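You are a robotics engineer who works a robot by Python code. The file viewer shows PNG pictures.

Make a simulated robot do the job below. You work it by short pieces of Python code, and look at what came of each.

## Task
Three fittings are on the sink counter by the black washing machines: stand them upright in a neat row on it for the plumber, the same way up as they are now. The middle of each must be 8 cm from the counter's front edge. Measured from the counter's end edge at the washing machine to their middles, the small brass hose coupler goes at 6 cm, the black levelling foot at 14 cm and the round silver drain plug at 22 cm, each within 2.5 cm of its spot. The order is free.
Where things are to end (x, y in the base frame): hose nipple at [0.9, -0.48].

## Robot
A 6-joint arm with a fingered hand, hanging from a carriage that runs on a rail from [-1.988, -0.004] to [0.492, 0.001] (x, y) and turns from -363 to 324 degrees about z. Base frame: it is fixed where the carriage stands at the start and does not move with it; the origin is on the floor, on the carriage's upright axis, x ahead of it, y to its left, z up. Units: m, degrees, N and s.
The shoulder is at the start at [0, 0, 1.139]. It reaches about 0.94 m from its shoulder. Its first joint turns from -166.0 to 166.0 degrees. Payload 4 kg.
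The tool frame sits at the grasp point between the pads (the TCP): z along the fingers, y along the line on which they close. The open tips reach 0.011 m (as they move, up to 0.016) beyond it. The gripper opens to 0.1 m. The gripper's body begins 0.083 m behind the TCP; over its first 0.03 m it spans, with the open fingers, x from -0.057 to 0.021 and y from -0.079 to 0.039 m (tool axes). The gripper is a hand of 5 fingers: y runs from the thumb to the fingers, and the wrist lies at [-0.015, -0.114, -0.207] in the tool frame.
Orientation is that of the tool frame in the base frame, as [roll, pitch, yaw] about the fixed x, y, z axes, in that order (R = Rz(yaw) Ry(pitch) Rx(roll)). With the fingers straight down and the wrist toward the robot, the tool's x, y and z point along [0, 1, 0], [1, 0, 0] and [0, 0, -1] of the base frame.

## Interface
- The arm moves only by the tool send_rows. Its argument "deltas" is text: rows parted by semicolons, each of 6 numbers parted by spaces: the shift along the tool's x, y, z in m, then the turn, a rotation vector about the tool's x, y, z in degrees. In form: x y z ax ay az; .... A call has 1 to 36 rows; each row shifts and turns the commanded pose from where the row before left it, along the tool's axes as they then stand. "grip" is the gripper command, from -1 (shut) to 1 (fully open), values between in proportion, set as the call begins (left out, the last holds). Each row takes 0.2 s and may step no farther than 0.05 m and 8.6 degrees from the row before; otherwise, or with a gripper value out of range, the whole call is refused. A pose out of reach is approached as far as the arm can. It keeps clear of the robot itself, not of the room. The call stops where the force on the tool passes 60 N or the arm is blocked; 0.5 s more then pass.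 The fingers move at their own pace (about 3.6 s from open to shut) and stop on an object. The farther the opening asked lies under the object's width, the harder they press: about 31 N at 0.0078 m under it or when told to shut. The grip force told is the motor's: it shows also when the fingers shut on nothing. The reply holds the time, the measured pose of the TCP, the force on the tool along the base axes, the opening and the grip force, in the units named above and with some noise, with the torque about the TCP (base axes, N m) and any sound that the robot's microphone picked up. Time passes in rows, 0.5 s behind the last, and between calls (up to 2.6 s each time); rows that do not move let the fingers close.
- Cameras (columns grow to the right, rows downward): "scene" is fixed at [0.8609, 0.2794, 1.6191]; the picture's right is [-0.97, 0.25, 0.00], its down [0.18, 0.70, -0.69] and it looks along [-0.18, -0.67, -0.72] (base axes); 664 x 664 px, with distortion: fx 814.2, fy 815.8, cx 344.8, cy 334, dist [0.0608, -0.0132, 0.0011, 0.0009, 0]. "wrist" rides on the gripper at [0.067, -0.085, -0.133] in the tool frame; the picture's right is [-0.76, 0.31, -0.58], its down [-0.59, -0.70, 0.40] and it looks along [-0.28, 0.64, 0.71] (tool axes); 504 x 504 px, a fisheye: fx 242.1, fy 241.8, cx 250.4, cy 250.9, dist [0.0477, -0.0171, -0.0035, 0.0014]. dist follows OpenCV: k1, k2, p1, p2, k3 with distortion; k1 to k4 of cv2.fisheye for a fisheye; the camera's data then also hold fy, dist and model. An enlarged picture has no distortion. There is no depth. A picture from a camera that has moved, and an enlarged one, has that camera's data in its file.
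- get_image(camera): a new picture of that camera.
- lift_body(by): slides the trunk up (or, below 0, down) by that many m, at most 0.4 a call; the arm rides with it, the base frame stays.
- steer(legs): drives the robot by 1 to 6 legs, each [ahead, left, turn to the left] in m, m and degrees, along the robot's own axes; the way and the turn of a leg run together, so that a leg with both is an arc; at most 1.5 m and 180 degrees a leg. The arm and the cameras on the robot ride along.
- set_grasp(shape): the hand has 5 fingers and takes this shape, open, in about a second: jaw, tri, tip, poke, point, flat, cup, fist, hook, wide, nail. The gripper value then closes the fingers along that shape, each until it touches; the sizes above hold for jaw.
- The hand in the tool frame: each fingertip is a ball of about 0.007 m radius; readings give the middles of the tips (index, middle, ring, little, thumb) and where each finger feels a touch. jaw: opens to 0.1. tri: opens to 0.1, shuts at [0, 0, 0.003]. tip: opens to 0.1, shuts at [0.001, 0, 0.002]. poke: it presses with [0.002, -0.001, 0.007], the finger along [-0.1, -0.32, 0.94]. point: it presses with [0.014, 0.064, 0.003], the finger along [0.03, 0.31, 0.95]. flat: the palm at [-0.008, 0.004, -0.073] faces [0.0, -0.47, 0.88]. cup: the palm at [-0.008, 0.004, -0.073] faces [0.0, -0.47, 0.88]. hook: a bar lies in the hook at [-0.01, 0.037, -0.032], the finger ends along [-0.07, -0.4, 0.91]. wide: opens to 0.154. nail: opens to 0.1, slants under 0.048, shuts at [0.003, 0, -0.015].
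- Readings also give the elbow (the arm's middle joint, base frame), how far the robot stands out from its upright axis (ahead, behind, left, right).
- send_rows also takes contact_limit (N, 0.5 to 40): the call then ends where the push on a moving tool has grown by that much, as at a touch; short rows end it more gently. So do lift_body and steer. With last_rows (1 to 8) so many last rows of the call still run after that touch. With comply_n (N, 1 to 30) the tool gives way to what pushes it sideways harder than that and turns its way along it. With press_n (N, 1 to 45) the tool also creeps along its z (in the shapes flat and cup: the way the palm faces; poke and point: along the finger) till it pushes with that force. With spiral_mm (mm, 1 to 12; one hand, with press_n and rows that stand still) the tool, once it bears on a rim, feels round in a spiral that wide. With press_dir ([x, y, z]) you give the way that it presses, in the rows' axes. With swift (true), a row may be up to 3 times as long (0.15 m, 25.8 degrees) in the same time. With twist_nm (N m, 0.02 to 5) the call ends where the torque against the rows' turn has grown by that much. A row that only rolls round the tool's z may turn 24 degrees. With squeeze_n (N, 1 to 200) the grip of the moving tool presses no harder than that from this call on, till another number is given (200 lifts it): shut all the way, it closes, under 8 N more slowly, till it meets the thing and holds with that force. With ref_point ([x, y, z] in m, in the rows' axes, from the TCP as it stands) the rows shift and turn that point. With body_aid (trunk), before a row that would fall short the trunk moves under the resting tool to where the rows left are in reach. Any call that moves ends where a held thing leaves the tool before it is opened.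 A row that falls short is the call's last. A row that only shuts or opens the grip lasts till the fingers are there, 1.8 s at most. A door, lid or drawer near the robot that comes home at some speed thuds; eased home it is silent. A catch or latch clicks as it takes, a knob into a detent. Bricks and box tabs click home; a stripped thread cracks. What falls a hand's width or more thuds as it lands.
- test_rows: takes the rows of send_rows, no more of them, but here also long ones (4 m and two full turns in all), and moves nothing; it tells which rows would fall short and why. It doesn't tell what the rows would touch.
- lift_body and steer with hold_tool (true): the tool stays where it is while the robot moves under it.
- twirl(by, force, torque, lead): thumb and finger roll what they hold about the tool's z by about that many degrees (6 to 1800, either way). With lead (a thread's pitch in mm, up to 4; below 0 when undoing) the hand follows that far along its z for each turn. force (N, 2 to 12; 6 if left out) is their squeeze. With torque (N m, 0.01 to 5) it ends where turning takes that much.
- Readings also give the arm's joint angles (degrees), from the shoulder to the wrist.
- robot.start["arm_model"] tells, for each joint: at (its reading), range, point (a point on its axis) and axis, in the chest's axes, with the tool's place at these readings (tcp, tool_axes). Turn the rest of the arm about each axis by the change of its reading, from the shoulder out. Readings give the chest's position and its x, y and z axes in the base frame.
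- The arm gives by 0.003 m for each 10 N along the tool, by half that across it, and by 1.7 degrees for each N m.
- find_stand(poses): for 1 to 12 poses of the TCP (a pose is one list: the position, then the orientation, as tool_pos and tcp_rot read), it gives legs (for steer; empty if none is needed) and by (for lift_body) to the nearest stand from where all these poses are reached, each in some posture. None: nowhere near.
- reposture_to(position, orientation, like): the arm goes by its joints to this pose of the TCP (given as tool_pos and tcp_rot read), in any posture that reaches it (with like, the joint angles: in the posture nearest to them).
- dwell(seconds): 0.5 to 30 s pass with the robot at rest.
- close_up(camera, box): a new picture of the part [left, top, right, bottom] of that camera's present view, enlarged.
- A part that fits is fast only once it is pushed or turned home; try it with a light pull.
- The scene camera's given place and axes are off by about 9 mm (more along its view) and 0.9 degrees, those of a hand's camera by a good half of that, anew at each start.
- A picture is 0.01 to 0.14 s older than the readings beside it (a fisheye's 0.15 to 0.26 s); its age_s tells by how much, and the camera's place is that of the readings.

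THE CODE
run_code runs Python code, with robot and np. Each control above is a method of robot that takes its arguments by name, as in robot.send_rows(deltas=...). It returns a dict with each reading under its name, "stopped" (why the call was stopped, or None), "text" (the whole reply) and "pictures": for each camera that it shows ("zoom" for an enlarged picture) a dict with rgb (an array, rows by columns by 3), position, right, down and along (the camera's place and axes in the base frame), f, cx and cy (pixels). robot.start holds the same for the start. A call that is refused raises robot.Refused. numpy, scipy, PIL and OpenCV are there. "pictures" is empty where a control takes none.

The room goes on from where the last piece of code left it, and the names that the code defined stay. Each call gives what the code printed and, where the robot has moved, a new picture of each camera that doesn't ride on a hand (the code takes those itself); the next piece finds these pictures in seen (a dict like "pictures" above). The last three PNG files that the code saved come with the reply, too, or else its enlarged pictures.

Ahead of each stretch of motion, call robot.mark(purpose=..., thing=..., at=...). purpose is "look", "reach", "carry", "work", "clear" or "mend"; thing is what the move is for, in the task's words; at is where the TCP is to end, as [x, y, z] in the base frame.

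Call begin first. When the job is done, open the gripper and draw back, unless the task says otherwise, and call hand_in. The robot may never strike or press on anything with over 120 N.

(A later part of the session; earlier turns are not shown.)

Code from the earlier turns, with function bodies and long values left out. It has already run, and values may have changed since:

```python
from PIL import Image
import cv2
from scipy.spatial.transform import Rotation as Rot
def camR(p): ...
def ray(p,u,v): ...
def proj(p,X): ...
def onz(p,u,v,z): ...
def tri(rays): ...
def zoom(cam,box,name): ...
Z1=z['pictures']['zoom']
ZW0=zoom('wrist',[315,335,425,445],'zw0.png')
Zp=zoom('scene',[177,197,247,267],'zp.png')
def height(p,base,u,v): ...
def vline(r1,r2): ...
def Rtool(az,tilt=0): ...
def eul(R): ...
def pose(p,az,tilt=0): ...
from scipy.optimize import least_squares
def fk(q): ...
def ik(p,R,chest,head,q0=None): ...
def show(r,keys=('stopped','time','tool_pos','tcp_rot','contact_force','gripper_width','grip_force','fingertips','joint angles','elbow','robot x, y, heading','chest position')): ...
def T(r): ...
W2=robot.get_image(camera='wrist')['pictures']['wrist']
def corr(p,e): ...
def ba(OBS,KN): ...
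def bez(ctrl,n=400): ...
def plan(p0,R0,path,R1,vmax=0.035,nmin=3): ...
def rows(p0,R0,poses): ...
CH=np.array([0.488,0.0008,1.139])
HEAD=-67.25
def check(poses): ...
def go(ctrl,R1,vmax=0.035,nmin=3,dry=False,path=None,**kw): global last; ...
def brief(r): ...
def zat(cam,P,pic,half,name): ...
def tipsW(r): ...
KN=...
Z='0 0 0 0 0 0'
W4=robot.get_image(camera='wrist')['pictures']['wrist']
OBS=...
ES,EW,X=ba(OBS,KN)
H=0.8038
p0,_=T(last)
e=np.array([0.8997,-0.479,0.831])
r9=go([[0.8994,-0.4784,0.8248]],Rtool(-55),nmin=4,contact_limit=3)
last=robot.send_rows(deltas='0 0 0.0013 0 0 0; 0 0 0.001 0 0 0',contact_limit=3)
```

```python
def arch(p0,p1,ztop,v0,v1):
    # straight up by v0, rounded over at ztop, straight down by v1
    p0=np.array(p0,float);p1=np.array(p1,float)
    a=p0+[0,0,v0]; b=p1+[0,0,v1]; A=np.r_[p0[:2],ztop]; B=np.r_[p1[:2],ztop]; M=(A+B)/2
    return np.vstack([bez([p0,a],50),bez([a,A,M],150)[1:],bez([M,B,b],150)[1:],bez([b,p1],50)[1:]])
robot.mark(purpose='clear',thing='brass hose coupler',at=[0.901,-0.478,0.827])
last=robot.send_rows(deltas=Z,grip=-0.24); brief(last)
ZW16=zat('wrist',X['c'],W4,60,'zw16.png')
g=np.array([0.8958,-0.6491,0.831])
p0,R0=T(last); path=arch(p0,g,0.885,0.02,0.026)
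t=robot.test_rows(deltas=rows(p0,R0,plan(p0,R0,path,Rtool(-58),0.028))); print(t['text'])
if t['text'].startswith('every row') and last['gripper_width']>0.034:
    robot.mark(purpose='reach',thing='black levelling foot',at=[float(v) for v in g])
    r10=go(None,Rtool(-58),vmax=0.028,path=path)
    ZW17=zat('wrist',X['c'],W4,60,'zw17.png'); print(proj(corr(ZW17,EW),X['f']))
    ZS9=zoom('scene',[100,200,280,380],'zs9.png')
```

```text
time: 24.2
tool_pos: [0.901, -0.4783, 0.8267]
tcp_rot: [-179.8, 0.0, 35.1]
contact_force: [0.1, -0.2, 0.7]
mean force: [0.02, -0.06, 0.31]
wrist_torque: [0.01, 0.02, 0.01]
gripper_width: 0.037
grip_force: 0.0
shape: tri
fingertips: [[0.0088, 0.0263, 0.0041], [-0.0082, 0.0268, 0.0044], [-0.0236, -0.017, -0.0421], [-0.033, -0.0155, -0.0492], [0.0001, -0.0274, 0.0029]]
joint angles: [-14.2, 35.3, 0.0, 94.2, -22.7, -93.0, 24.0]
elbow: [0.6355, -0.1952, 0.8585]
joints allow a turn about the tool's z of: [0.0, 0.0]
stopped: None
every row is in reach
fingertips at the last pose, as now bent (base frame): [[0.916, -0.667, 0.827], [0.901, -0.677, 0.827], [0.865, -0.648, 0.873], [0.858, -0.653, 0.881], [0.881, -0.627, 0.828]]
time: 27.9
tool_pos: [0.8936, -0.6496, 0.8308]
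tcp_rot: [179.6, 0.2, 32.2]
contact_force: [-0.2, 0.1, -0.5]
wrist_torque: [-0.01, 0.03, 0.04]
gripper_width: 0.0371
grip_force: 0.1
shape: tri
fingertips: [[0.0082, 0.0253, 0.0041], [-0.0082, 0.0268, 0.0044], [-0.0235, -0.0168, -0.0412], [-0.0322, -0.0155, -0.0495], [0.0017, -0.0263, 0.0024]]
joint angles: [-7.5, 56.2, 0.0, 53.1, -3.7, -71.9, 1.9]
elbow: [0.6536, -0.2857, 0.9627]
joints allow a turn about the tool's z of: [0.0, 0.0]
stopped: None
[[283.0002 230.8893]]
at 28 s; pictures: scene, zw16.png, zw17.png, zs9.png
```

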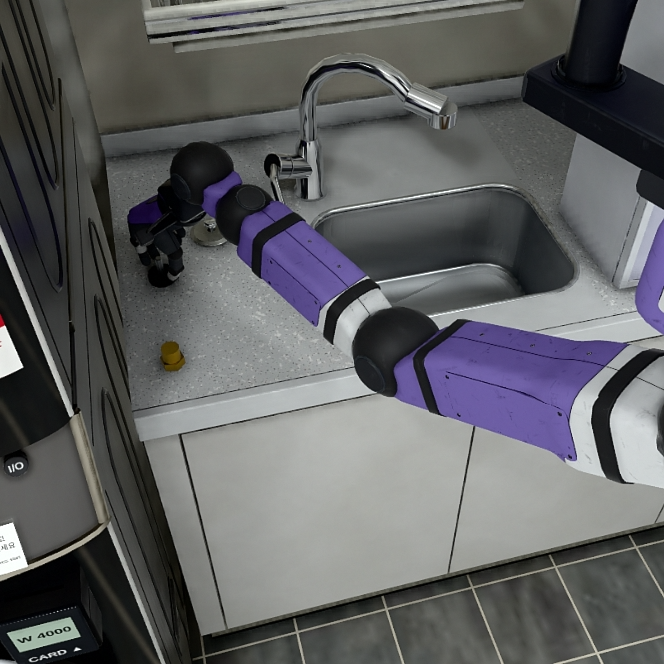

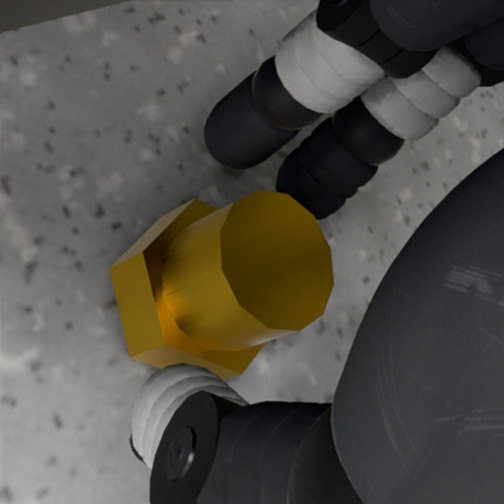

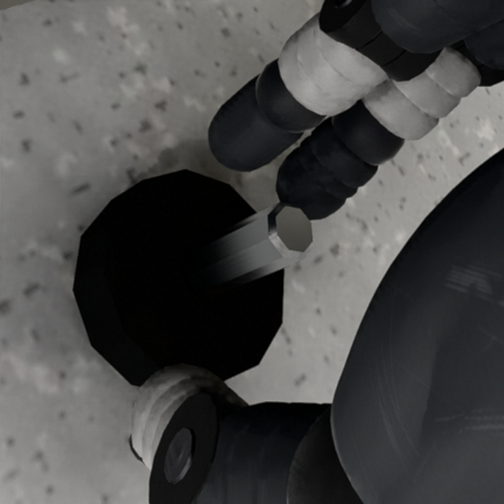

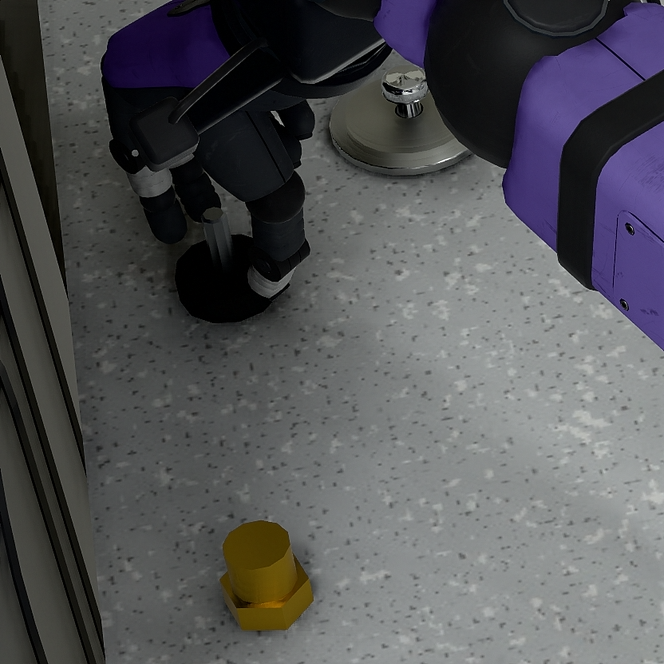

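```python
OBS+=[('f','w',ZW17,294,229)]
ES,EW,X=ba(OBS,KN)
p,R=T(last)
print('stem in tool',R.T@(X['f']-p), R.T@(onz(corr(ZW17,EW),294,229,0.8445)-p), 'base',R.T@(onz(corr(ZW17,EW),179,280,0.809)-p))
p,R=T(r9);print('coupler in tool as gripped',R.T@(onz(corr(ZW16,EW),276,261,0.8345)-p))
print('coupler now',onz(corr(ZS9,ES),256,544,0.834))
```

```text
cost 35.93881613347883 scene [ 0.0037  0.001  -0.0007] [ 0.1162 -0.3175  0.3301] wrist [ 0.0011 -0.001   0.006 ] [-0.1738 -0.1541  0.2609]
c [ 0.7737 -0.5307  0.8323] [0.0006 0.0017 0.0021]
c2 [ 0.8438 -0.4911  0.8368] [0.0009 0.0025 0.0028]
cg [ 0.7725 -0.5281  0.8359] [0.001  0.0061 0.0067]
f [ 0.8967 -0.6526  0.8441] [0.0006 0.0021 0.002 ]
hb1 [ 0.8547 -0.4828  0.8037] [0.0008 0.0023 0.003 ]
hb2 [ 0.8391 -0.4789  0.8034] [0.0008 0.0021 0.0027]
ht1 [ 0.8548 -0.4825  0.816 ] [0.0008 0.0024 0.003 ]
ht2 [ 0.8389 -0.479   0.8152] [0.0008 0.0021 0.0027]
k [ 0.9598 -0.4129  0.8037] [0.001  0.0018 0.0019]
p [ 0.8114 -0.7386  0.8284] [0.0009 0.003  0.0029]
sk [ 0.6648 -0.4792  0.802 ] [0.0008 0.0014 0.0021]
w1 [ 0.9884 -0.2226  0.8587] [0.0016 0.002  0.0027]
w2 [ 0.9896 -0.2458  1.0096] [0.0015 0.0019 0.002 ]
stem in tool [ 0.0009  0.0043 -0.0132] [ 0.0004  0.0046 -0.0137] base [0.0009 0.0046 0.0218]
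coupler in tool as gripped [-0.0035  0.0005 -0.0073]
coupler now [ 0.9006 -0.4808  0.834 ]
at 28 s; pictures: none, as the robot has not moved
```

```python
last=robot.send_rows(deltas='; '.join([Z]*2),grip=-1,squeeze_n=13); brief(last); r11=last
ZW18=zat('wrist',[0.7737,-0.5286,0.8345],W4,60,'zw18.png')
ZS10=zoom('scene',[120,220,210,310],'zs10.png')
```

```text
time: 30.4
tool_pos: [0.8935, -0.6495, 0.8305]
tcp_rot: [179.6, 0.1, 32.1]
contact_force: [0.2, 0.9, 0.3]
mean force: [0.15, 0.11, -0.01]
wrist_torque: [0.02, 0.01, 0.01]
gripper_width: 0.0019
grip_force: 6.0
shape: tri
fingertips: [[0.009, 0.0134, 0.0033], [-0.0091, 0.0017, 0.0026], [-0.0229, -0.0193, -0.0492], [-0.0307, -0.0172, -0.0586], [-0.0007, -0.0058, 0.0015]]
touch: [[0.0064, 0.0077, 0.0034], -, -, -, [0.0006, -0.0009, 0.0016]]
joint angles: [-7.5, 56.1, 0.0, 53.2, -3.6, -71.9, 1.9]
elbow: [0.6536, -0.2857, 0.9627]
joints allow a turn about the tool's z of: [0.0, 0.0]
stopped: None
at 30 s; pictures: scene, zw18.png, zs10.png
```

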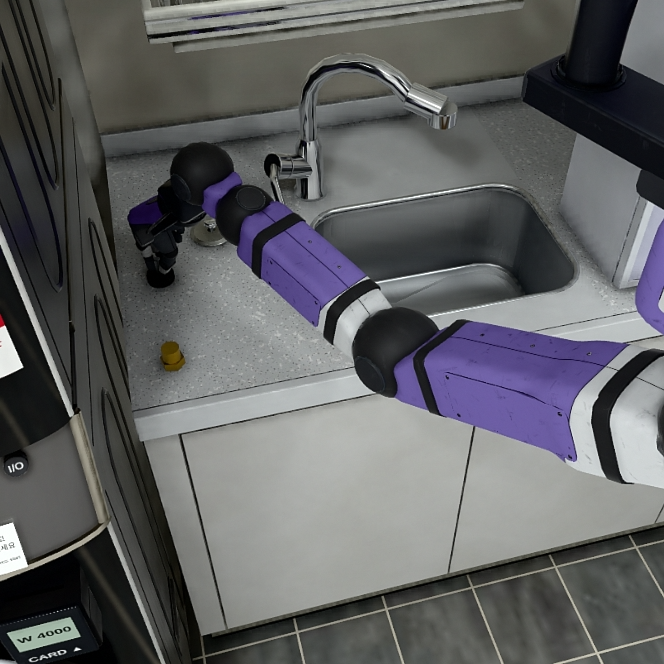

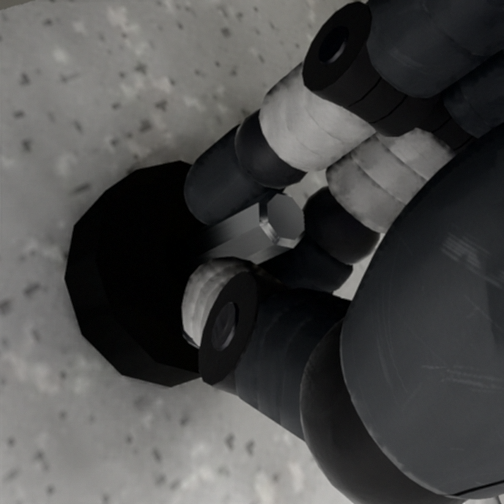

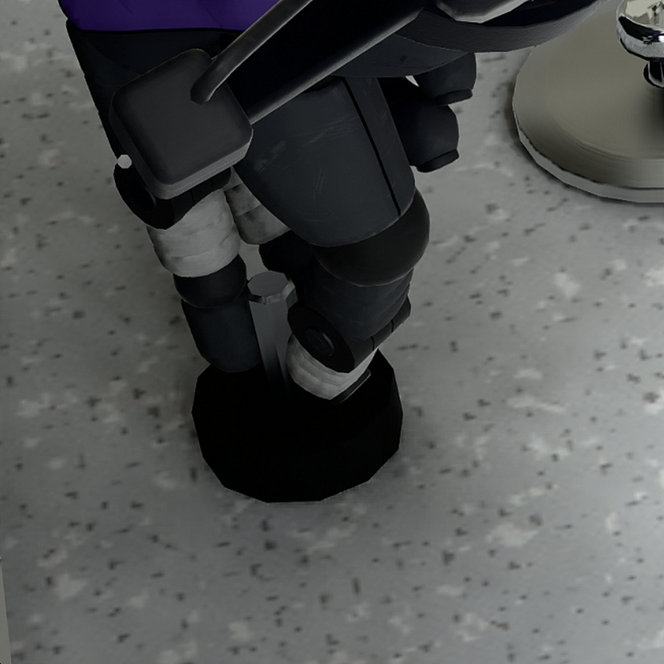

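```python
robot.mark(purpose='carry',thing='black levelling foot',at=[0.815,-0.48,0.831])
p0,_=T(last)
r12=go([p0+[0,0,0.013],p0+[-0.004,0.009,0.016]],Rtool(-58),vmax=0.009)
BOX=[190,235,310,355]
ZW19=zat('wrist',[0.7737,-0.5286,0.8345],W4,60,'zw19.png')
ZS11=zoom('scene',[120,220,210,310],'zs11.png')
```

```text
time: 31.7
tool_pos: [0.891, -0.6409, 0.8478]
tcp_rot: [179.9, -0.4, 31.6]
contact_force: [-0.2, 0.6, -1.2]
wrist_torque: [0.0, 0.03, -0.02]
gripper_width: 0.0014
grip_force: 5.5
shape: tri
fingertips: [[0.0071, 0.0114, 0.0028], [-0.0091, 0.0017, 0.0026], [-0.0236, -0.0189, -0.0549], [-0.0322, -0.0171, -0.0616], [0.0002, -0.0064, 0.0023]]
touch: [[0.0058, 0.0082, 0.0028], -, -, -, [0.0, -0.0013, 0.0017]]
joint angles: [-7.5, 55.4, 0.0, 57.8, -4.4, -76.1, 3.4]
elbow: [0.6535, -0.2825, 0.9567]
joints allow a turn about the tool's z of: [0.0, 0.0]
stopped: None
at 32 s; pictures: scene, zw19.png, zs11.png
```

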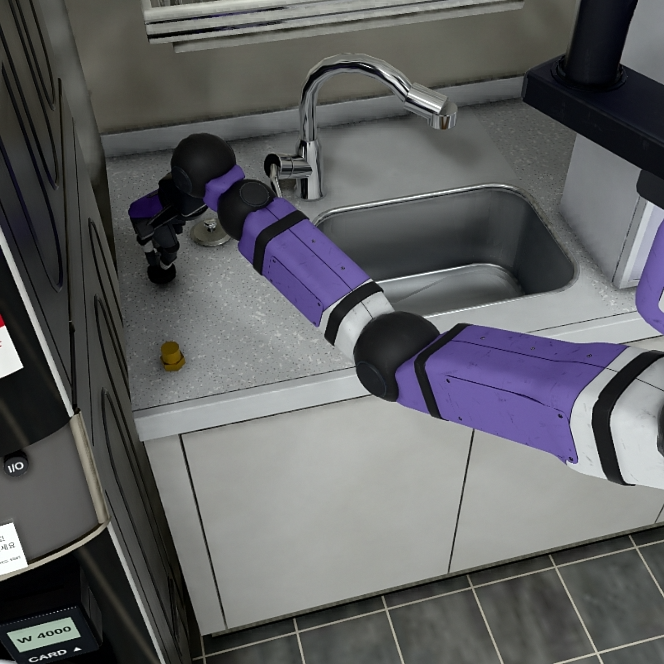

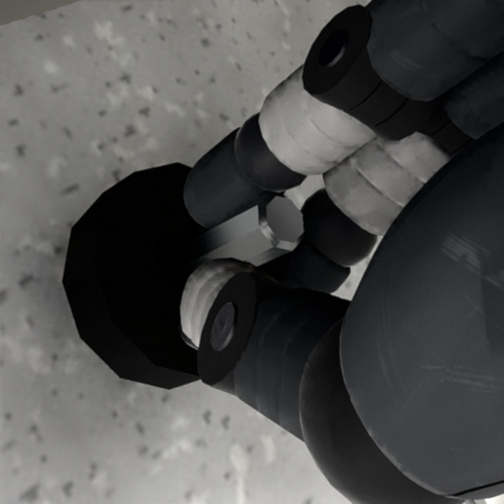

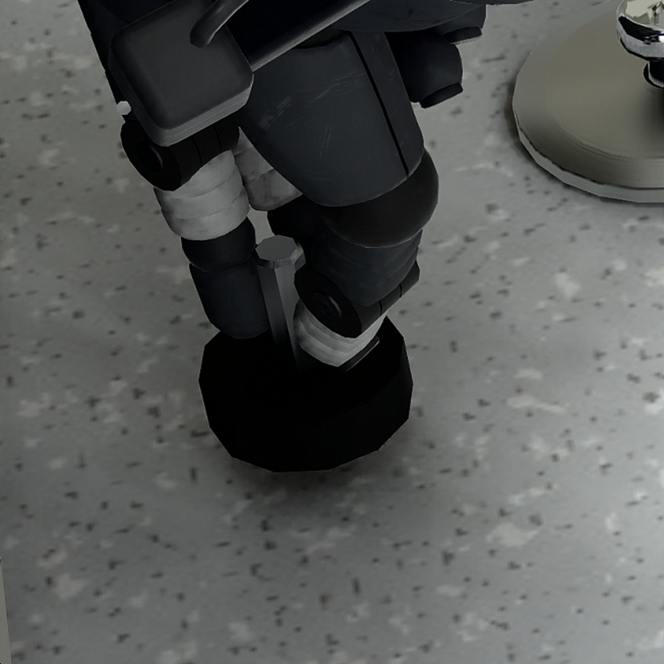

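```python
p0,_=T(last); e=np.array([0.8155,-0.4787,0.837])
ctrl=[p0+0.6*(e-p0)*[1,1,0],np.r_[e[:2],0.851],e]
t=robot.test_rows(deltas=rows(*T(last),plan(*T(last),bez([p0]+ctrl),Rtool(-58),0.024))); print(t['text'])
if t['text'].startswith('every row'):
    r13=go(ctrl,Rtool(-58),vmax=0.024)
    ZW20=zat('wrist',[0.7737,-0.5286,0.8345],W4,60,'zw20.png')
    ZS12=zoom('scene',[140,290,270,420],'zs12.png')
    print(proj(corr(ZS12,ES),[[0.82,-0.4805,H+0.011],[0.82,-0.4805,0.8445+0.006]]))
```

```text
would fall short: row 7, 8, 9, 10, 11 (row 7: joint 4 at its end (1 is at the shoulder); short by 0.018 m and 0.0 degrees; another posture of the arm reaches the last pose; with body_aid the robot looks for a place from which the rows are in reach)
fingertips at the last pose, as now bent (base frame): [[0.828, -0.485, 0.834], [0.808, -0.485, 0.834], [0.786, -0.475, 0.892], [0.779, -0.482, 0.899], [0.811, -0.473, 0.835]]
at 32 s; pictures: scene
```

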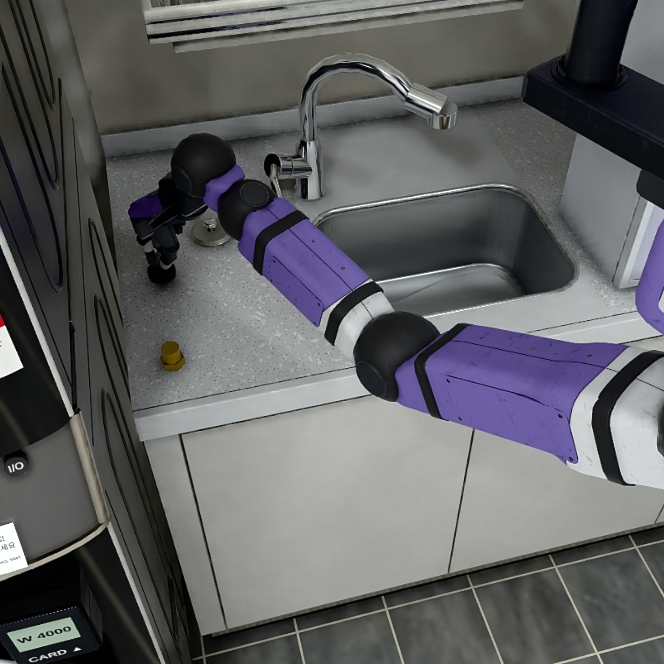

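```python
def az_for(p,q4=0.0,tilt=0):
    Rz=Rot.from_euler('z',HEAD,degrees=True).as_matrix(); pc=Rz.T@(np.array(p)-CH)
    def f(x):
        q=np.r_[x[:3],q4,x[3:5]]; a,b,_=fk(q); return np.r_[a-pc,0.2*Rot.from_matrix(b@(Rz.T@Rtool(x[5],tilt)).T).as_rotvec()]
    a0=np.degrees(np.arctan2(p[1]-CH[1],p[0]-CH[0]))
    r=least_squares(f,[HEAD-a0,45,80,-85,0,a0],x_scale=50); return r.x[5],np.r_[r.x[:3],q4,r.x[3:5]],np.linalg.norm(r.fun)
def plan_plane(path,vmax,q4a,q4b=0.0,nmin=3):
    p0,R0=T(last); ps=plan(p0,R0,path,R0,vmax,nmin); n=len(ps); out=[]
    for i,(p,_) in enumerate(ps):
        u=min(1,(i+1)/(0.4*n)); az,q,er=az_for(p,q4a+(q4b-q4a)*u); out.append((p,Rtool(az))); print(p,round(az,1),np.round(q,1),round(er,4))
    return out
p0,R0=T(last)
ps=plan_plane(bez([p0]+ctrl),0.022,last['joint angles'][4])
d=rows(p0,R0,ps); print(robot.test_rows(deltas=d)['text'])
```

```text
[ 0.8899 -0.6385  0.8478] -58.2 [ -7.7  55.1  58.6  -3.6 -76.7   2.4] 0.0
[ 0.8866 -0.6314  0.8478] -58.4 [ -7.9  53.5  61.7  -2.7 -78.3   1.9] 0.0
[ 0.8813 -0.6201  0.8478] -58.6 [ -8.2  51.2  66.4  -1.9 -80.6   1.4] 0.0
[ 0.8744 -0.6052  0.8479] -58.6 [ -8.4  48.5  72.   -1.  -83.4   0.9] 0.0
[ 0.8662 -0.5876  0.848 ] -58.5 [ -8.7  45.5  78.   -0.2 -86.5   0.2] 0.0
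[ 0.8572 -0.5683  0.8481] -58.3 [ -9.   42.4  84.    0.  -89.5   0. ] 0.0
[ 0.8479 -0.5484  0.8481] -58.1 [ -9.2  39.5  89.8   0.  -92.3   0. ] 0.0
[ 0.8389 -0.529   0.8478] -57.8 [ -9.4  36.7  95.1   0.  -94.9   0. ] 0.0
[ 0.8307 -0.5114  0.8471] -57.6 [ -9.6  34.3  99.7   0.  -97.    0. ] 0.0
[ 0.8238 -0.4966  0.8457] -57.4 [ -9.8  32.2 103.4   0.  -98.5   0. ] 0.0
[ 0.8187 -0.4855  0.8433] -57.2 [-10.   30.5 106.    0.  -99.5   0. ] 0.0
[ 0.8159 -0.4795  0.8395] -57.2 [-10.1  29.4 107.2   0.  -99.6   0. ] 0.0
[ 0.8155 -0.4787  0.837 ] -57.1 [-10.1  29.  107.3   0.  -99.3   0. ] 0.0
every row is in reach
fingertips at the last pose, as now bent (base frame): [[0.828, -0.485, 0.834], [0.808, -0.486, 0.834], [0.786, -0.476, 0.892], [0.779, -0.482, 0.899], [0.811, -0.473, 0.835]]
at 32 s; pictures: scene
```

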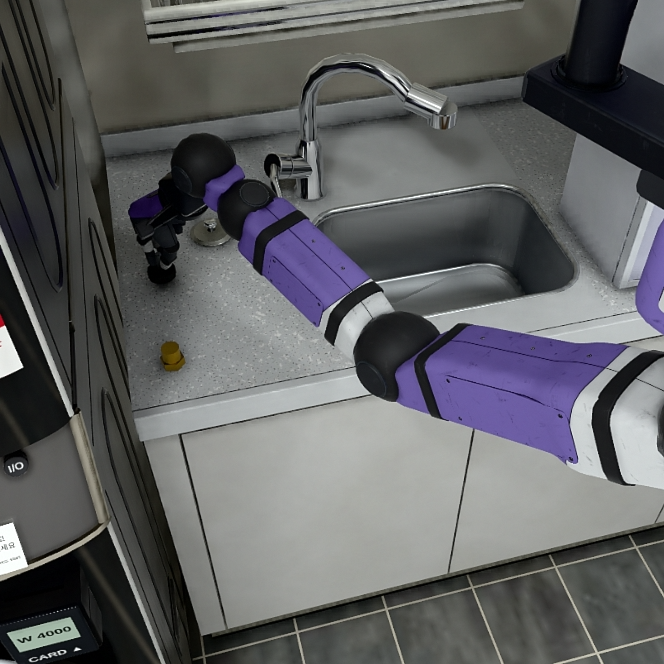

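```python
last=robot.send_rows(deltas=d); brief(last); r13=last
ZW20=zat('wrist',[0.7737,-0.5286,0.8345],W4,60,'zw20.png')
ZS12=zoom('scene',[140,290,270,420],'zs12.png')
print(proj(corr(ZS12,ES),[[0.82,-0.4805,H+0.011],[0.82,-0.4805,0.8445+0.006]]))
```

```text
time: 34.6
tool_pos: [0.8144, -0.479, 0.8356]
tcp_rot: [-179.9, 0.1, 33.0]
contact_force: [-0.1, 0.1, -0.9]
wrist_torque: [0.01, -0.02, -0.03]
gripper_width: 0.0001
grip_force: 5.3
shape: tri
fingertips: [[0.0071, 0.0114, 0.0028], [-0.0101, 0.001, 0.0025], [-0.0236, -0.0189, -0.0549], [-0.0319, -0.0168, -0.0632], [0.0007, -0.0067, 0.0027]]
touch: [[0.0053, 0.0076, 0.003], -, -, -, [-0.0003, -0.0018, 0.0036]]
joint angles: [-10.1, 28.8, 0.0, 107.4, 0.4, -99.3, -0.6]
elbow: [0.6024, -0.1765, 0.8346]
joints allow a turn about the tool's z of: [0.0, 0.0]
stopped: None
[[470.2116 284.8427]
 [455.2279 190.4201]]
at 35 s; pictures: scene, zw20.png, zs12.png
```

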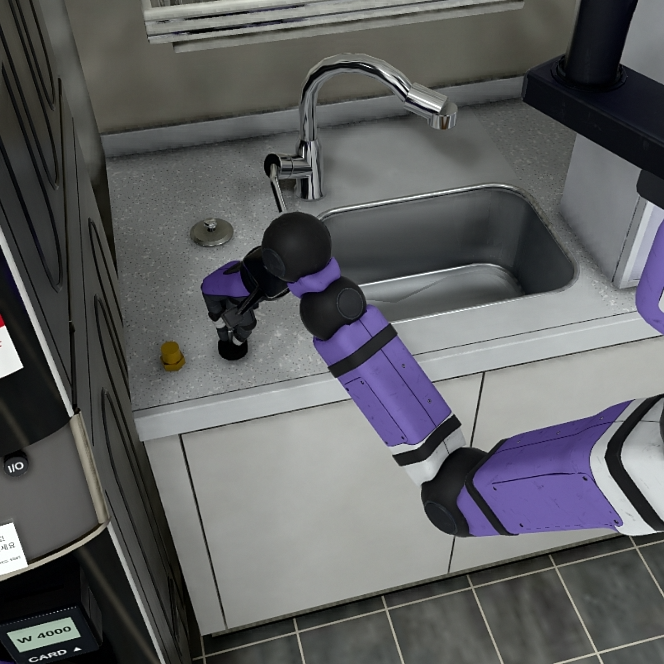

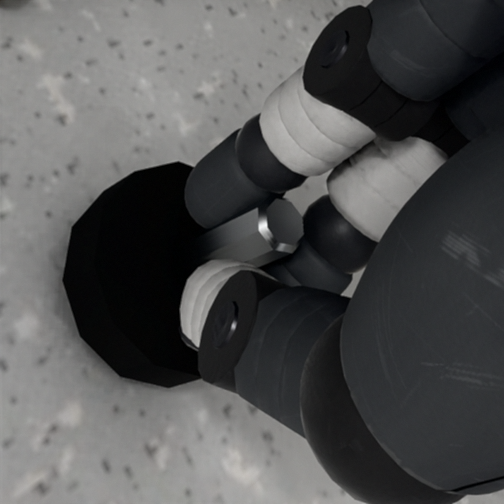

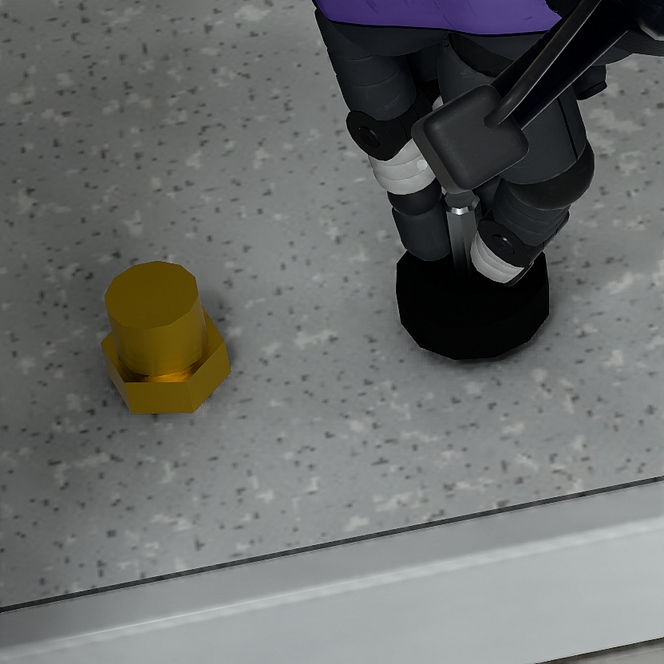

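```python
r14=go([[0.8152,-0.4803,0.8285]],T(last)[1],nmin=5,contact_limit=2.5)
ZW21=zat('wrist',[0.7737,-0.5286,0.8345],W4,60,'zw21.png')
ZS13=zoom('scene',[140,290,270,420],'zs13.png')
```

```text
time: 36.3
tool_pos: [0.8161, -0.4804, 0.831]
tcp_rot: [-179.9, 0.0, 33.0]
contact_force: [-0.1, 0.4, 1.0]
wrist_torque: [-0.02, -0.01, 0.02]
gripper_width: 0.0
grip_force: 8.0
shape: tri
fingertips: [[0.0071, 0.0114, 0.0028], [-0.0092, 0.0011, 0.0031], [-0.0236, -0.0189, -0.0549], [-0.0319, -0.0168, -0.0632], [0.0004, -0.0065, 0.0032]]
touch: [[0.006, 0.0086, 0.0035], -, -, -, [0.0, -0.0014, 0.0024]]
joint angles: [-10.1, 28.6, 0.0, 106.6, 0.5, -98.3, -0.7]
elbow: [0.6039, -0.1764, 0.8322]
joints allow a turn about the tool's z of: [0.0, 0.0]
stopped in row 5: the force on the tool changed by as much as was asked; the commanded pose now lies on the row's line, as far along as the tool got
stopped: stopped in row 5: the force on the tool changed by as much as was asked; the commanded pose now lies on the row's line, as far along as the tool got
at 36 s; pictures: scene, zw21.png, zs13.png
```

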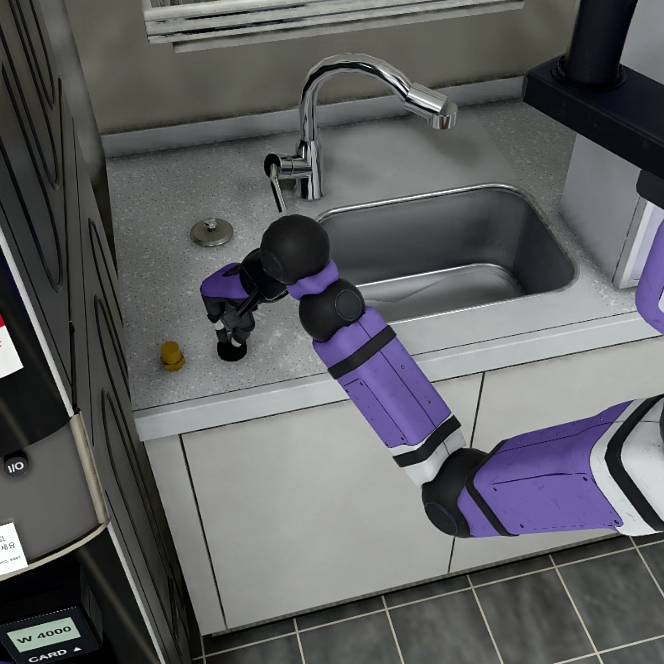

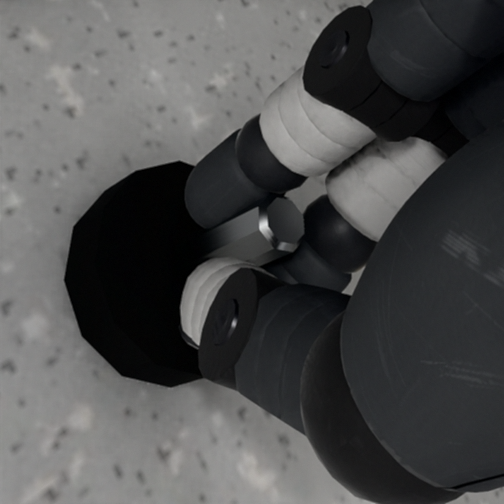

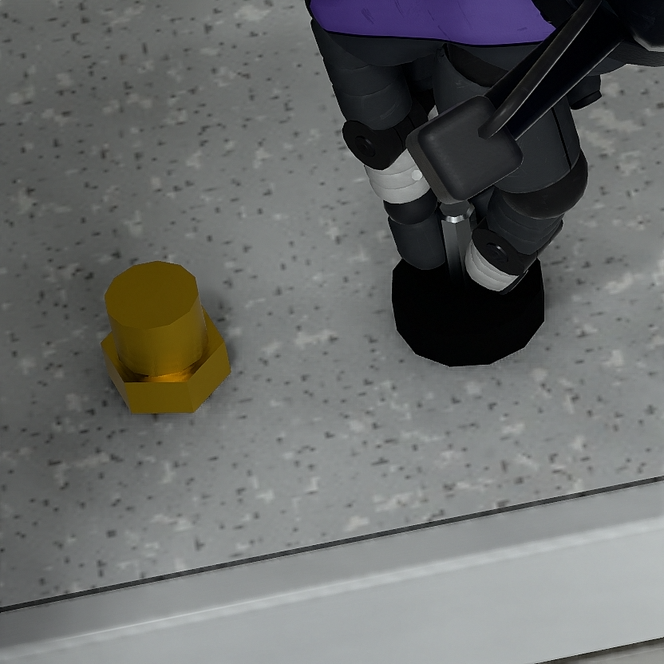

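```python
g=np.array([0.8112,-0.7372,0.829])
p0,R0=T(last); path=arch(p0,g,0.885,0.028,0.016)
ps=plan_plane(path,0.032,last['joint angles'][4])
d=rows(p0,R0,ps); print(robot.test_rows(deltas=d+'; 0 0 0.008 0 0 0; 0 0.003 0 0 0 0')['text'])
print('handle',tri([ray(corr(Z1,ES),521,66),ray(corr(ZW0,EW),295,312),ray(corr(W2,EW),249,346)]))
```

```text
[ 0.8161 -0.4804  0.8341] -57.0 [-10.1  28.9 106.8   0.4 -98.7  -0.5] 0.0
[ 0.8161 -0.4804  0.8434] -57.1 [ -10.1   29.9  107.2    0.3 -100.1   -0.4] 0.0
[ 0.8161 -0.4804  0.8584] -57.1 [ -10.1   31.4  107.8    0.3 -102.2   -0.3] 0.0
[ 0.8159 -0.4929  0.8727] -57.8 [  -9.4   34.   106.     0.2 -103.    -0.2] 0.0
[ 0.8154 -0.5166  0.8793] -59.0 [  -8.2   36.9  101.7    0.1 -101.6   -0.1] 0.0
[ 0.8149 -0.5444  0.8828] -60.4 [ -6.8  40.   96.2   0.  -99.2  -0. ] 0.0
[ 0.8143 -0.5749  0.8845] -61.8 [ -5.5  43.4  89.7   0.  -96.    0. ] 0.0
[ 0.8137 -0.6066  0.885 ] -63.0 [ -4.2  47.   82.2   0.  -92.2   0. ] 0.0
[ 0.8131 -0.6383  0.8844] -64.2 [ -3.   51.   73.8   0.  -87.8   0. ] 0.0
[ 0.8125 -0.6687  0.8821] -65.3 [ -2.   55.3  64.5   0.  -82.8   0. ] 0.0
[ 0.812  -0.6964  0.8774] -66.2 [ -1.1  59.8  54.2   0.  -77.    0. ] 0.0
[ 0.8115 -0.7195  0.8692] -66.9 [ -0.3  64.6  42.9   0.  -70.4   0. ] 0.0
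[ 0.8113 -0.7344  0.8559] -67.3 [  0.1  68.8  31.7   0.  -63.5   0. ] 0.0
[ 0.8112 -0.7372  0.8414] -67.4 [  0.2  69.8  27.    0.  -59.9   0. ] 0.0
[ 0.8112 -0.7372  0.8321] -67.4 [  0.2  69.9  25.3   0.  -58.2   0. ] 0.0
[ 0.8112 -0.7372  0.829 ] -67.4 [  0.2  70.   24.6   0.  -57.6   0. ] 0.0
every row is in reach
fingertips at the last pose, as now bent (base frame): [[0.824, -0.748, 0.817], [0.804, -0.744, 0.817], [0.784, -0.731, 0.875], [0.776, -0.736, 0.883], [0.81, -0.734, 0.817]]
handle (array([ 0.7062, -0.6916,  0.8605]), [np.float64(0.0030253168700077986), np.float64(0.0023348768327026946), np.float64(0.0027841496961574005)])
at 36 s; pictures: scene
```

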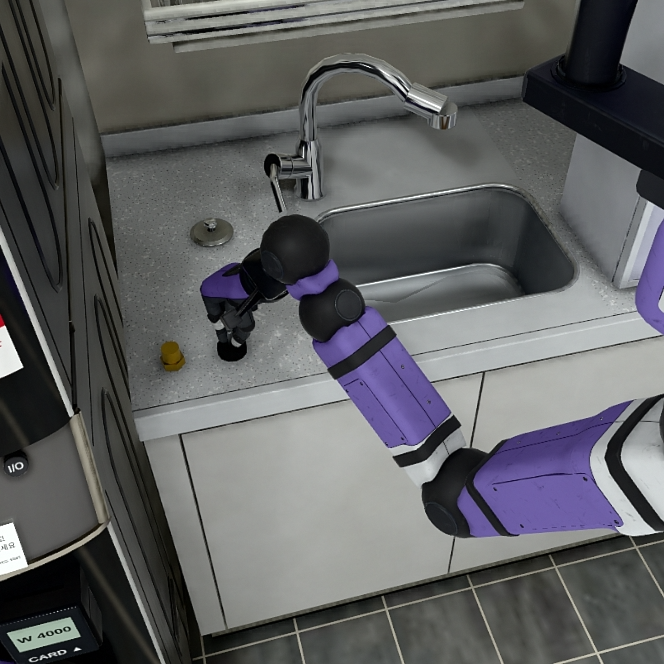

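```python
robot.mark(purpose='clear',thing='black levelling foot',at=[0.816,-0.480,0.831])
last=robot.send_rows(deltas=Z,grip=-0.5); brief(last)
if last['gripper_width']>0.02 and 'touch' not in last:
    robot.mark(purpose='reach',thing='silver drain plug',at=[0.811,-0.737,0.824])
    last=robot.send_rows(deltas=d,grip=-0.16); brief(last); r15=last
    ZW22=zoom('wrist',[170,225,320,375],'zw22.png'); print(proj(corr(ZW22,EW),X['p']))
    ZS14=zoom('scene',[150,150,300,300],'zs14.png')
```

```text
time: 38.0
tool_pos: [0.8161, -0.4805, 0.8307]
tcp_rot: [-179.9, 0.1, 33.0]
contact_force: [1.5, -0.2, 1.3]
mean force: [-0.12, 0.0, 0.37]
wrist_torque: [0.0, 0.03, 0.0]
gripper_width: 0.0266
grip_force: 0.1
shape: tri
fingertips: [[0.0082, 0.0207, 0.0032], [-0.0086, 0.0191, 0.0027], [-0.0239, -0.0167, -0.0407], [-0.0329, -0.0158, -0.0495], [0.0005, -0.0207, 0.0033]]
joint angles: [-10.1, 28.6, 0.0, 106.6, 0.5, -98.3, -0.6]
elbow: [0.6039, -0.1764, 0.8322]
joints allow a turn about the tool's z of: [0.0, 0.0]
stopped: None
time: 41.9
tool_pos: [0.8117, -0.7346, 0.8276]
tcp_rot: [-179.9, 0.4, 22.8]
contact_force: [-0.9, -0.4, 0.3]
wrist_torque: [-0.02, -0.02, 0.0]
gripper_width: 0.0424
grip_force: 0.1
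shape: tri
fingertips: [[0.0088, 0.0283, 0.0031], [-0.0097, 0.0277, 0.0032], [-0.0239, -0.0167, -0.0407], [-0.0342, -0.0164, -0.05], [0.0, -0.0285, 0.0028]]
joint angles: [0.0, 68.8, 0.0, 27.0, 0.3, -58.9, -0.5]
elbow: [0.6287, -0.3325, 1.0398]
joints allow a turn about the tool's z of: [10.0, -10.0]
stopped: None
[[278.7632 215.6968]]
at 42 s; pictures: scene, zw22.png, zs14.png
```

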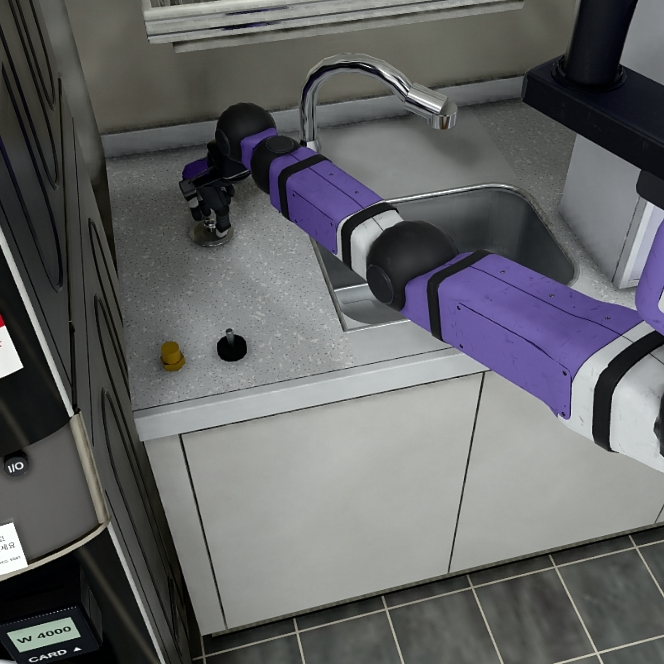

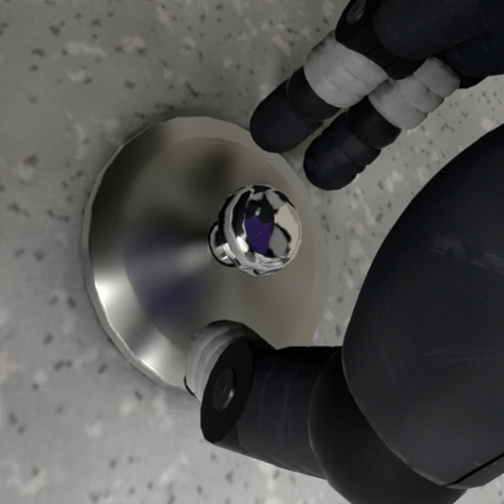

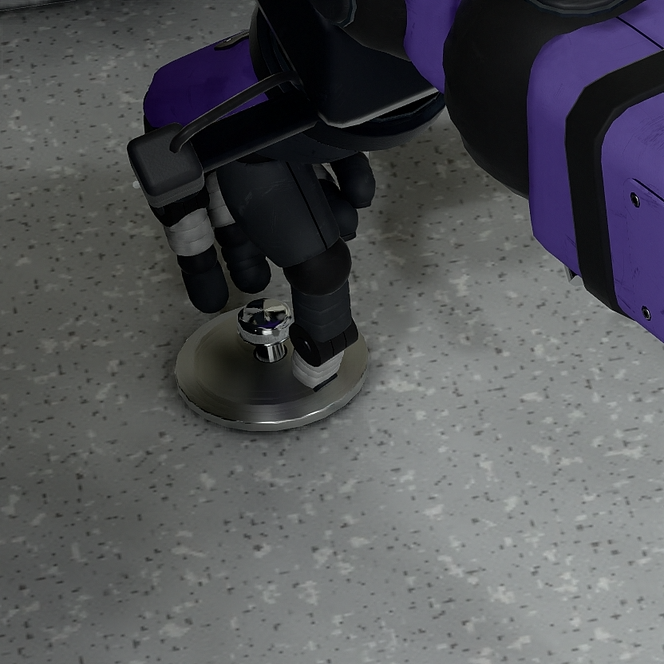

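```python
t15=tipsW(r15)
print('tips scene',proj(corr(ZS14,ES),t15[[0,1,4]]),'wrist',proj(corr(ZW22,EW),t15[[0,1,4]]))
OBS+=[('p','w',ZW22,268,228),('pb','w',ZW22,226,245),('pb','s',Zp,324,311)]
KN+=[(t15[0],'s',ZS14,208,293,0.001),(t15[1],'s',ZS14,250,274,0.001)]
ES,EW,X=ba(OBS,KN)
p,R=T(last)
print('knob in tool',R.T@(X['p']-p),R.T@(X['pb']-p))
def overlay(pic,E,circles,name):
    im=np.ascontiguousarray(pic['rgb'].copy()); a=np.linspace(0,2*np.pi,40)
    for c,r in circles:
        for u,v in proj(corr(pic,E),np.array(c)+np.c_[r*np.cos(a),r*np.sin(a),0*a]): cv2.circle(im,(int(round(u)),int(round(v))),1,(255,0,0),-1)
    Image.fromarray(im).save(name)
for zt in (0.827,0.829,0.831): print(zt,onz(corr(ZW22,EW),268,228,zt),onz(corr(Zp,ES),311,222,zt))
c=onz(corr(ZW22,EW),268,228,0.829)
C=[(c,0.008),(c-[0,0,0.007],0.01),(c-[0,0,0.018],0.0055),(c-[0,0,0.023],0.034)]
overlay(ZW22,EW,C,'o1.png');overlay(ZS14,ES,C,'o2.png')
```

```text
tips scene [[202.3971 297.505 ]
 [248.5689 278.118 ]
 [308.2852 367.5488]] wrist [[267.0765 115.4542]
 [321.2282 158.5056]
 [214.2331 345.8274]]
cost 49.94816192452759 scene [ 0.0048 -0.0016  0.001 ] [-0.0094 -0.3855  0.1473] wrist [ 0.0011 -0.0014  0.006 ] [-0.2223 -0.2566  0.1501]
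c [ 0.7739 -0.5303  0.8324] [0.0006 0.0016 0.002 ]
c2 [ 0.8436 -0.4917  0.8359] [0.0008 0.0024 0.0027]
cg [ 0.7726 -0.5289  0.8348] [0.001  0.006  0.0066]
f [ 0.897  -0.6523  0.8437] [0.0006 0.002  0.0019]
hb1 [ 0.8546 -0.4833  0.8026] [0.0008 0.0022 0.0029]
hb2 [ 0.8389 -0.4793  0.8026] [0.0008 0.002  0.0026]
ht1 [ 0.8547 -0.4831  0.8149] [0.0008 0.0023 0.0029]
ht2 [ 0.8388 -0.4794  0.8144] [0.0008 0.0021 0.0026]
k [ 0.9594 -0.4122  0.8038] [0.001  0.0017 0.0018]
p [ 0.812  -0.7333  0.8309] [0.0006 0.0023 0.0024]
pb [ 0.8123 -0.7318  0.8143] [0.0007 0.0025 0.0027]
sk [ 0.665  -0.479   0.8025] [0.0008 0.0013 0.002 ]
w1 [ 0.9872 -0.2218  0.8597] [0.0015 0.0018 0.0026]
w2 [ 0.9885 -0.2452  1.0104] [0.0014 0.0018 0.002 ]
knob in tool [ 0.0007 -0.0011 -0.0034] [ 0.0017 -0.0024  0.0133]
0.827 [ 0.811  -0.7351  0.827 ] [ 0.8118 -0.7391  0.827 ]
0.829 [ 0.8115 -0.7336  0.829 ] [ 0.8119 -0.7365  0.829 ]
0.831 [ 0.8119 -0.7321  0.831 ] [ 0.812  -0.7339  0.831 ]
at 42 s; pictures: o1.png, o2.png
```

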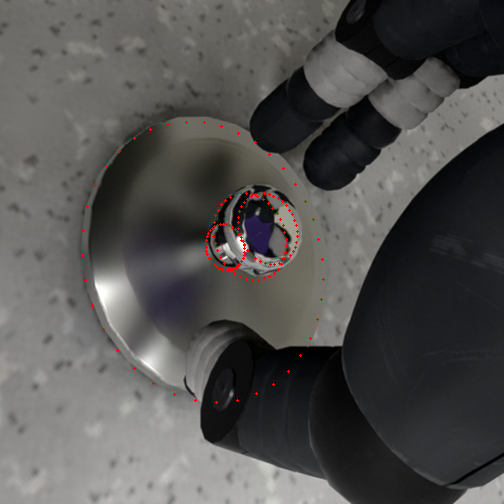

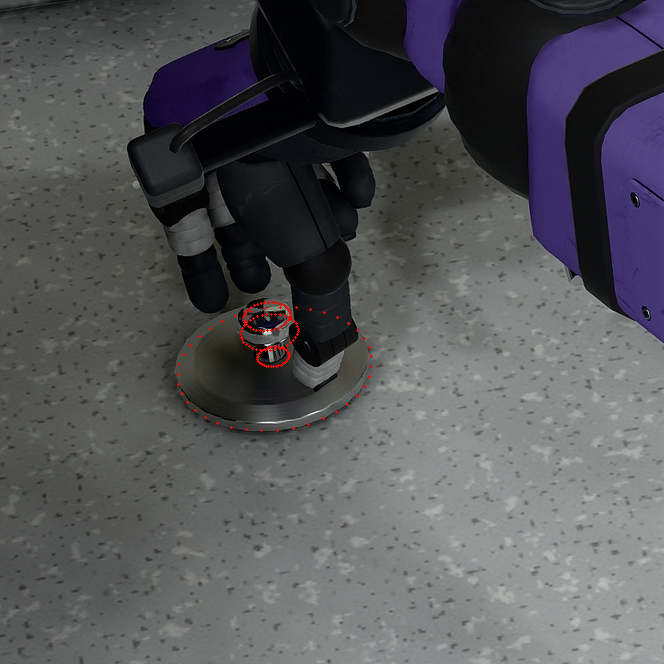

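```python
last=robot.send_rows(deltas='0 -0.0008 0.0018 0 0 0; 0 -0.0005 0.0014 0 0 0; '+'; '.join([Z]*6),grip=-1,squeeze_n=13); brief(last); r16=last
ZW23=zoom('wrist',[170,225,320,375],'zw23.png')
ZS15=zoom('scene',[165,175,265,275],'zs15.png')
```

```text
time: 44.0
tool_pos: [0.81, -0.7341, 0.8238]
tcp_rot: [-179.8, 0.4, 22.8]
contact_force: [-0.1, 0.1, 0.4]
mean force: [-0.16, -0.3, -0.25]
wrist_torque: [0.04, -0.01, 0.0]
gripper_width: 0.0171
grip_force: 7.4
shape: tri
fingertips: [[0.0078, 0.0153, 0.0039], [-0.0085, 0.0133, 0.003], [-0.0241, -0.0162, -0.0425], [-0.0329, -0.0158, -0.0507], [0.0001, -0.0131, 0.0023]]
touch: [[0.0061, 0.0121, 0.0027], [-0.0062, 0.0087, 0.0027], -, -, [0.0006, -0.0086, 0.0012]]
joint angles: [0.1, 68.5, 0.0, 27.0, 0.2, -58.7, -0.5]
elbow: [0.6281, -0.3317, 1.0382]
joints allow a turn about the tool's z of: [10.0, -10.0]
stopped: None
at 44 s; pictures: scene, zw23.png, zs15.png
```

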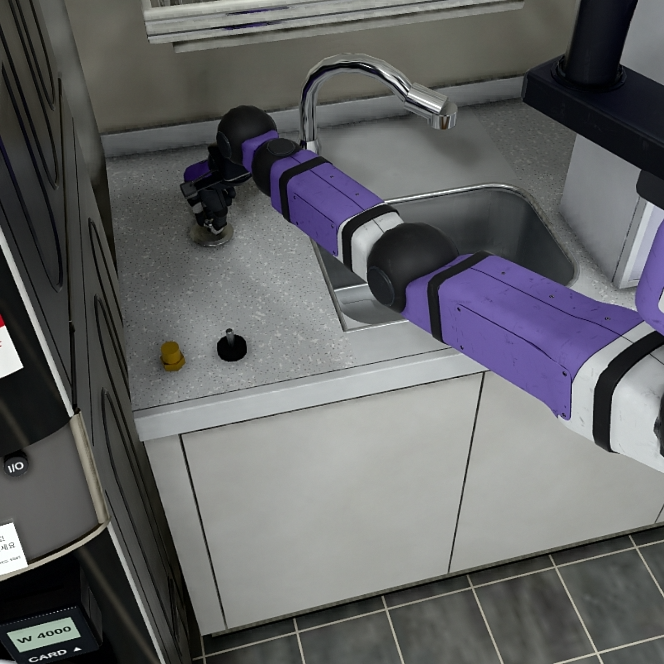

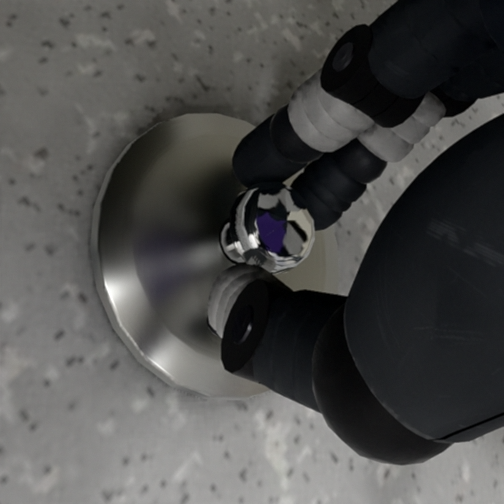

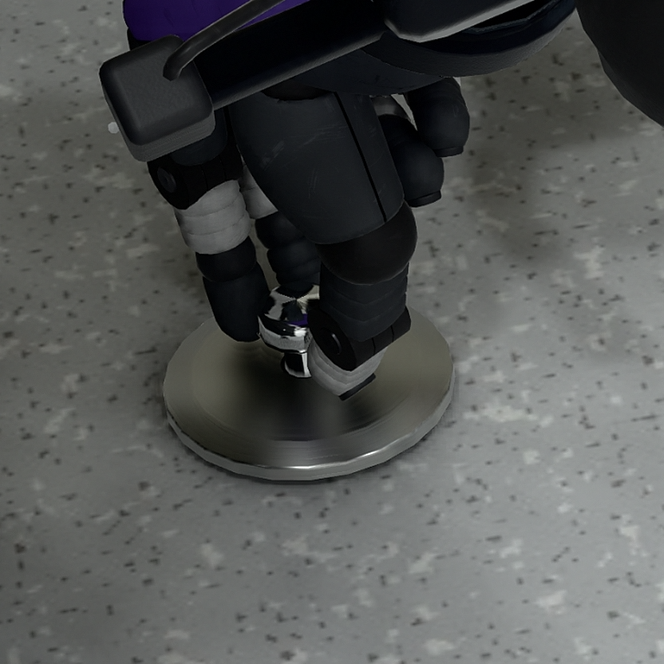

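```python
robot.mark(purpose='carry',thing='silver drain plug',at=[0.74,-0.48,0.824])
p0,R0=T(last)
r17=go([p0+[0,0,0.013],p0+[-0.001,0.010,0.016]],Rtool(-67.2),vmax=0.009)
ZW24=zoom('wrist',[170,225,320,375],'zw24.png')
ZS16=zoom('scene',[165,175,265,275],'zs16.png')
ZS17=zoom('scene',[140,290,270,420],'zs17.png')
```

```text
time: 45.3
tool_pos: [0.8074, -0.7269, 0.8388]
tcp_rot: [179.8, -0.1, 22.8]
contact_force: [-0.2, 0.2, -0.9]
wrist_torque: [-0.01, 0.01, 0.0]
gripper_width: 0.0149
grip_force: 13.1
shape: tri
fingertips: [[0.008, 0.0153, 0.0041], [-0.0087, 0.0131, 0.0029], [-0.0229, -0.0199, -0.0541], [-0.0324, -0.0175, -0.0615], [0.0001, -0.0131, 0.0023]]
touch: [[0.0052, 0.0125, 0.0042], [-0.0066, 0.0085, 0.0024], -, -, [-0.0003, -0.0081, 0.0033]]
joint angles: [0.2, 64.5, 0.0, 38.0, -0.6, -65.3, 0.4]
elbow: [0.6224, -0.3267, 1.0141]
joints allow a turn about the tool's z of: [20.0, -10.0]
stopped: None
at 45 s; pictures: scene, zw24.png, zs16.png, zs17.png
```

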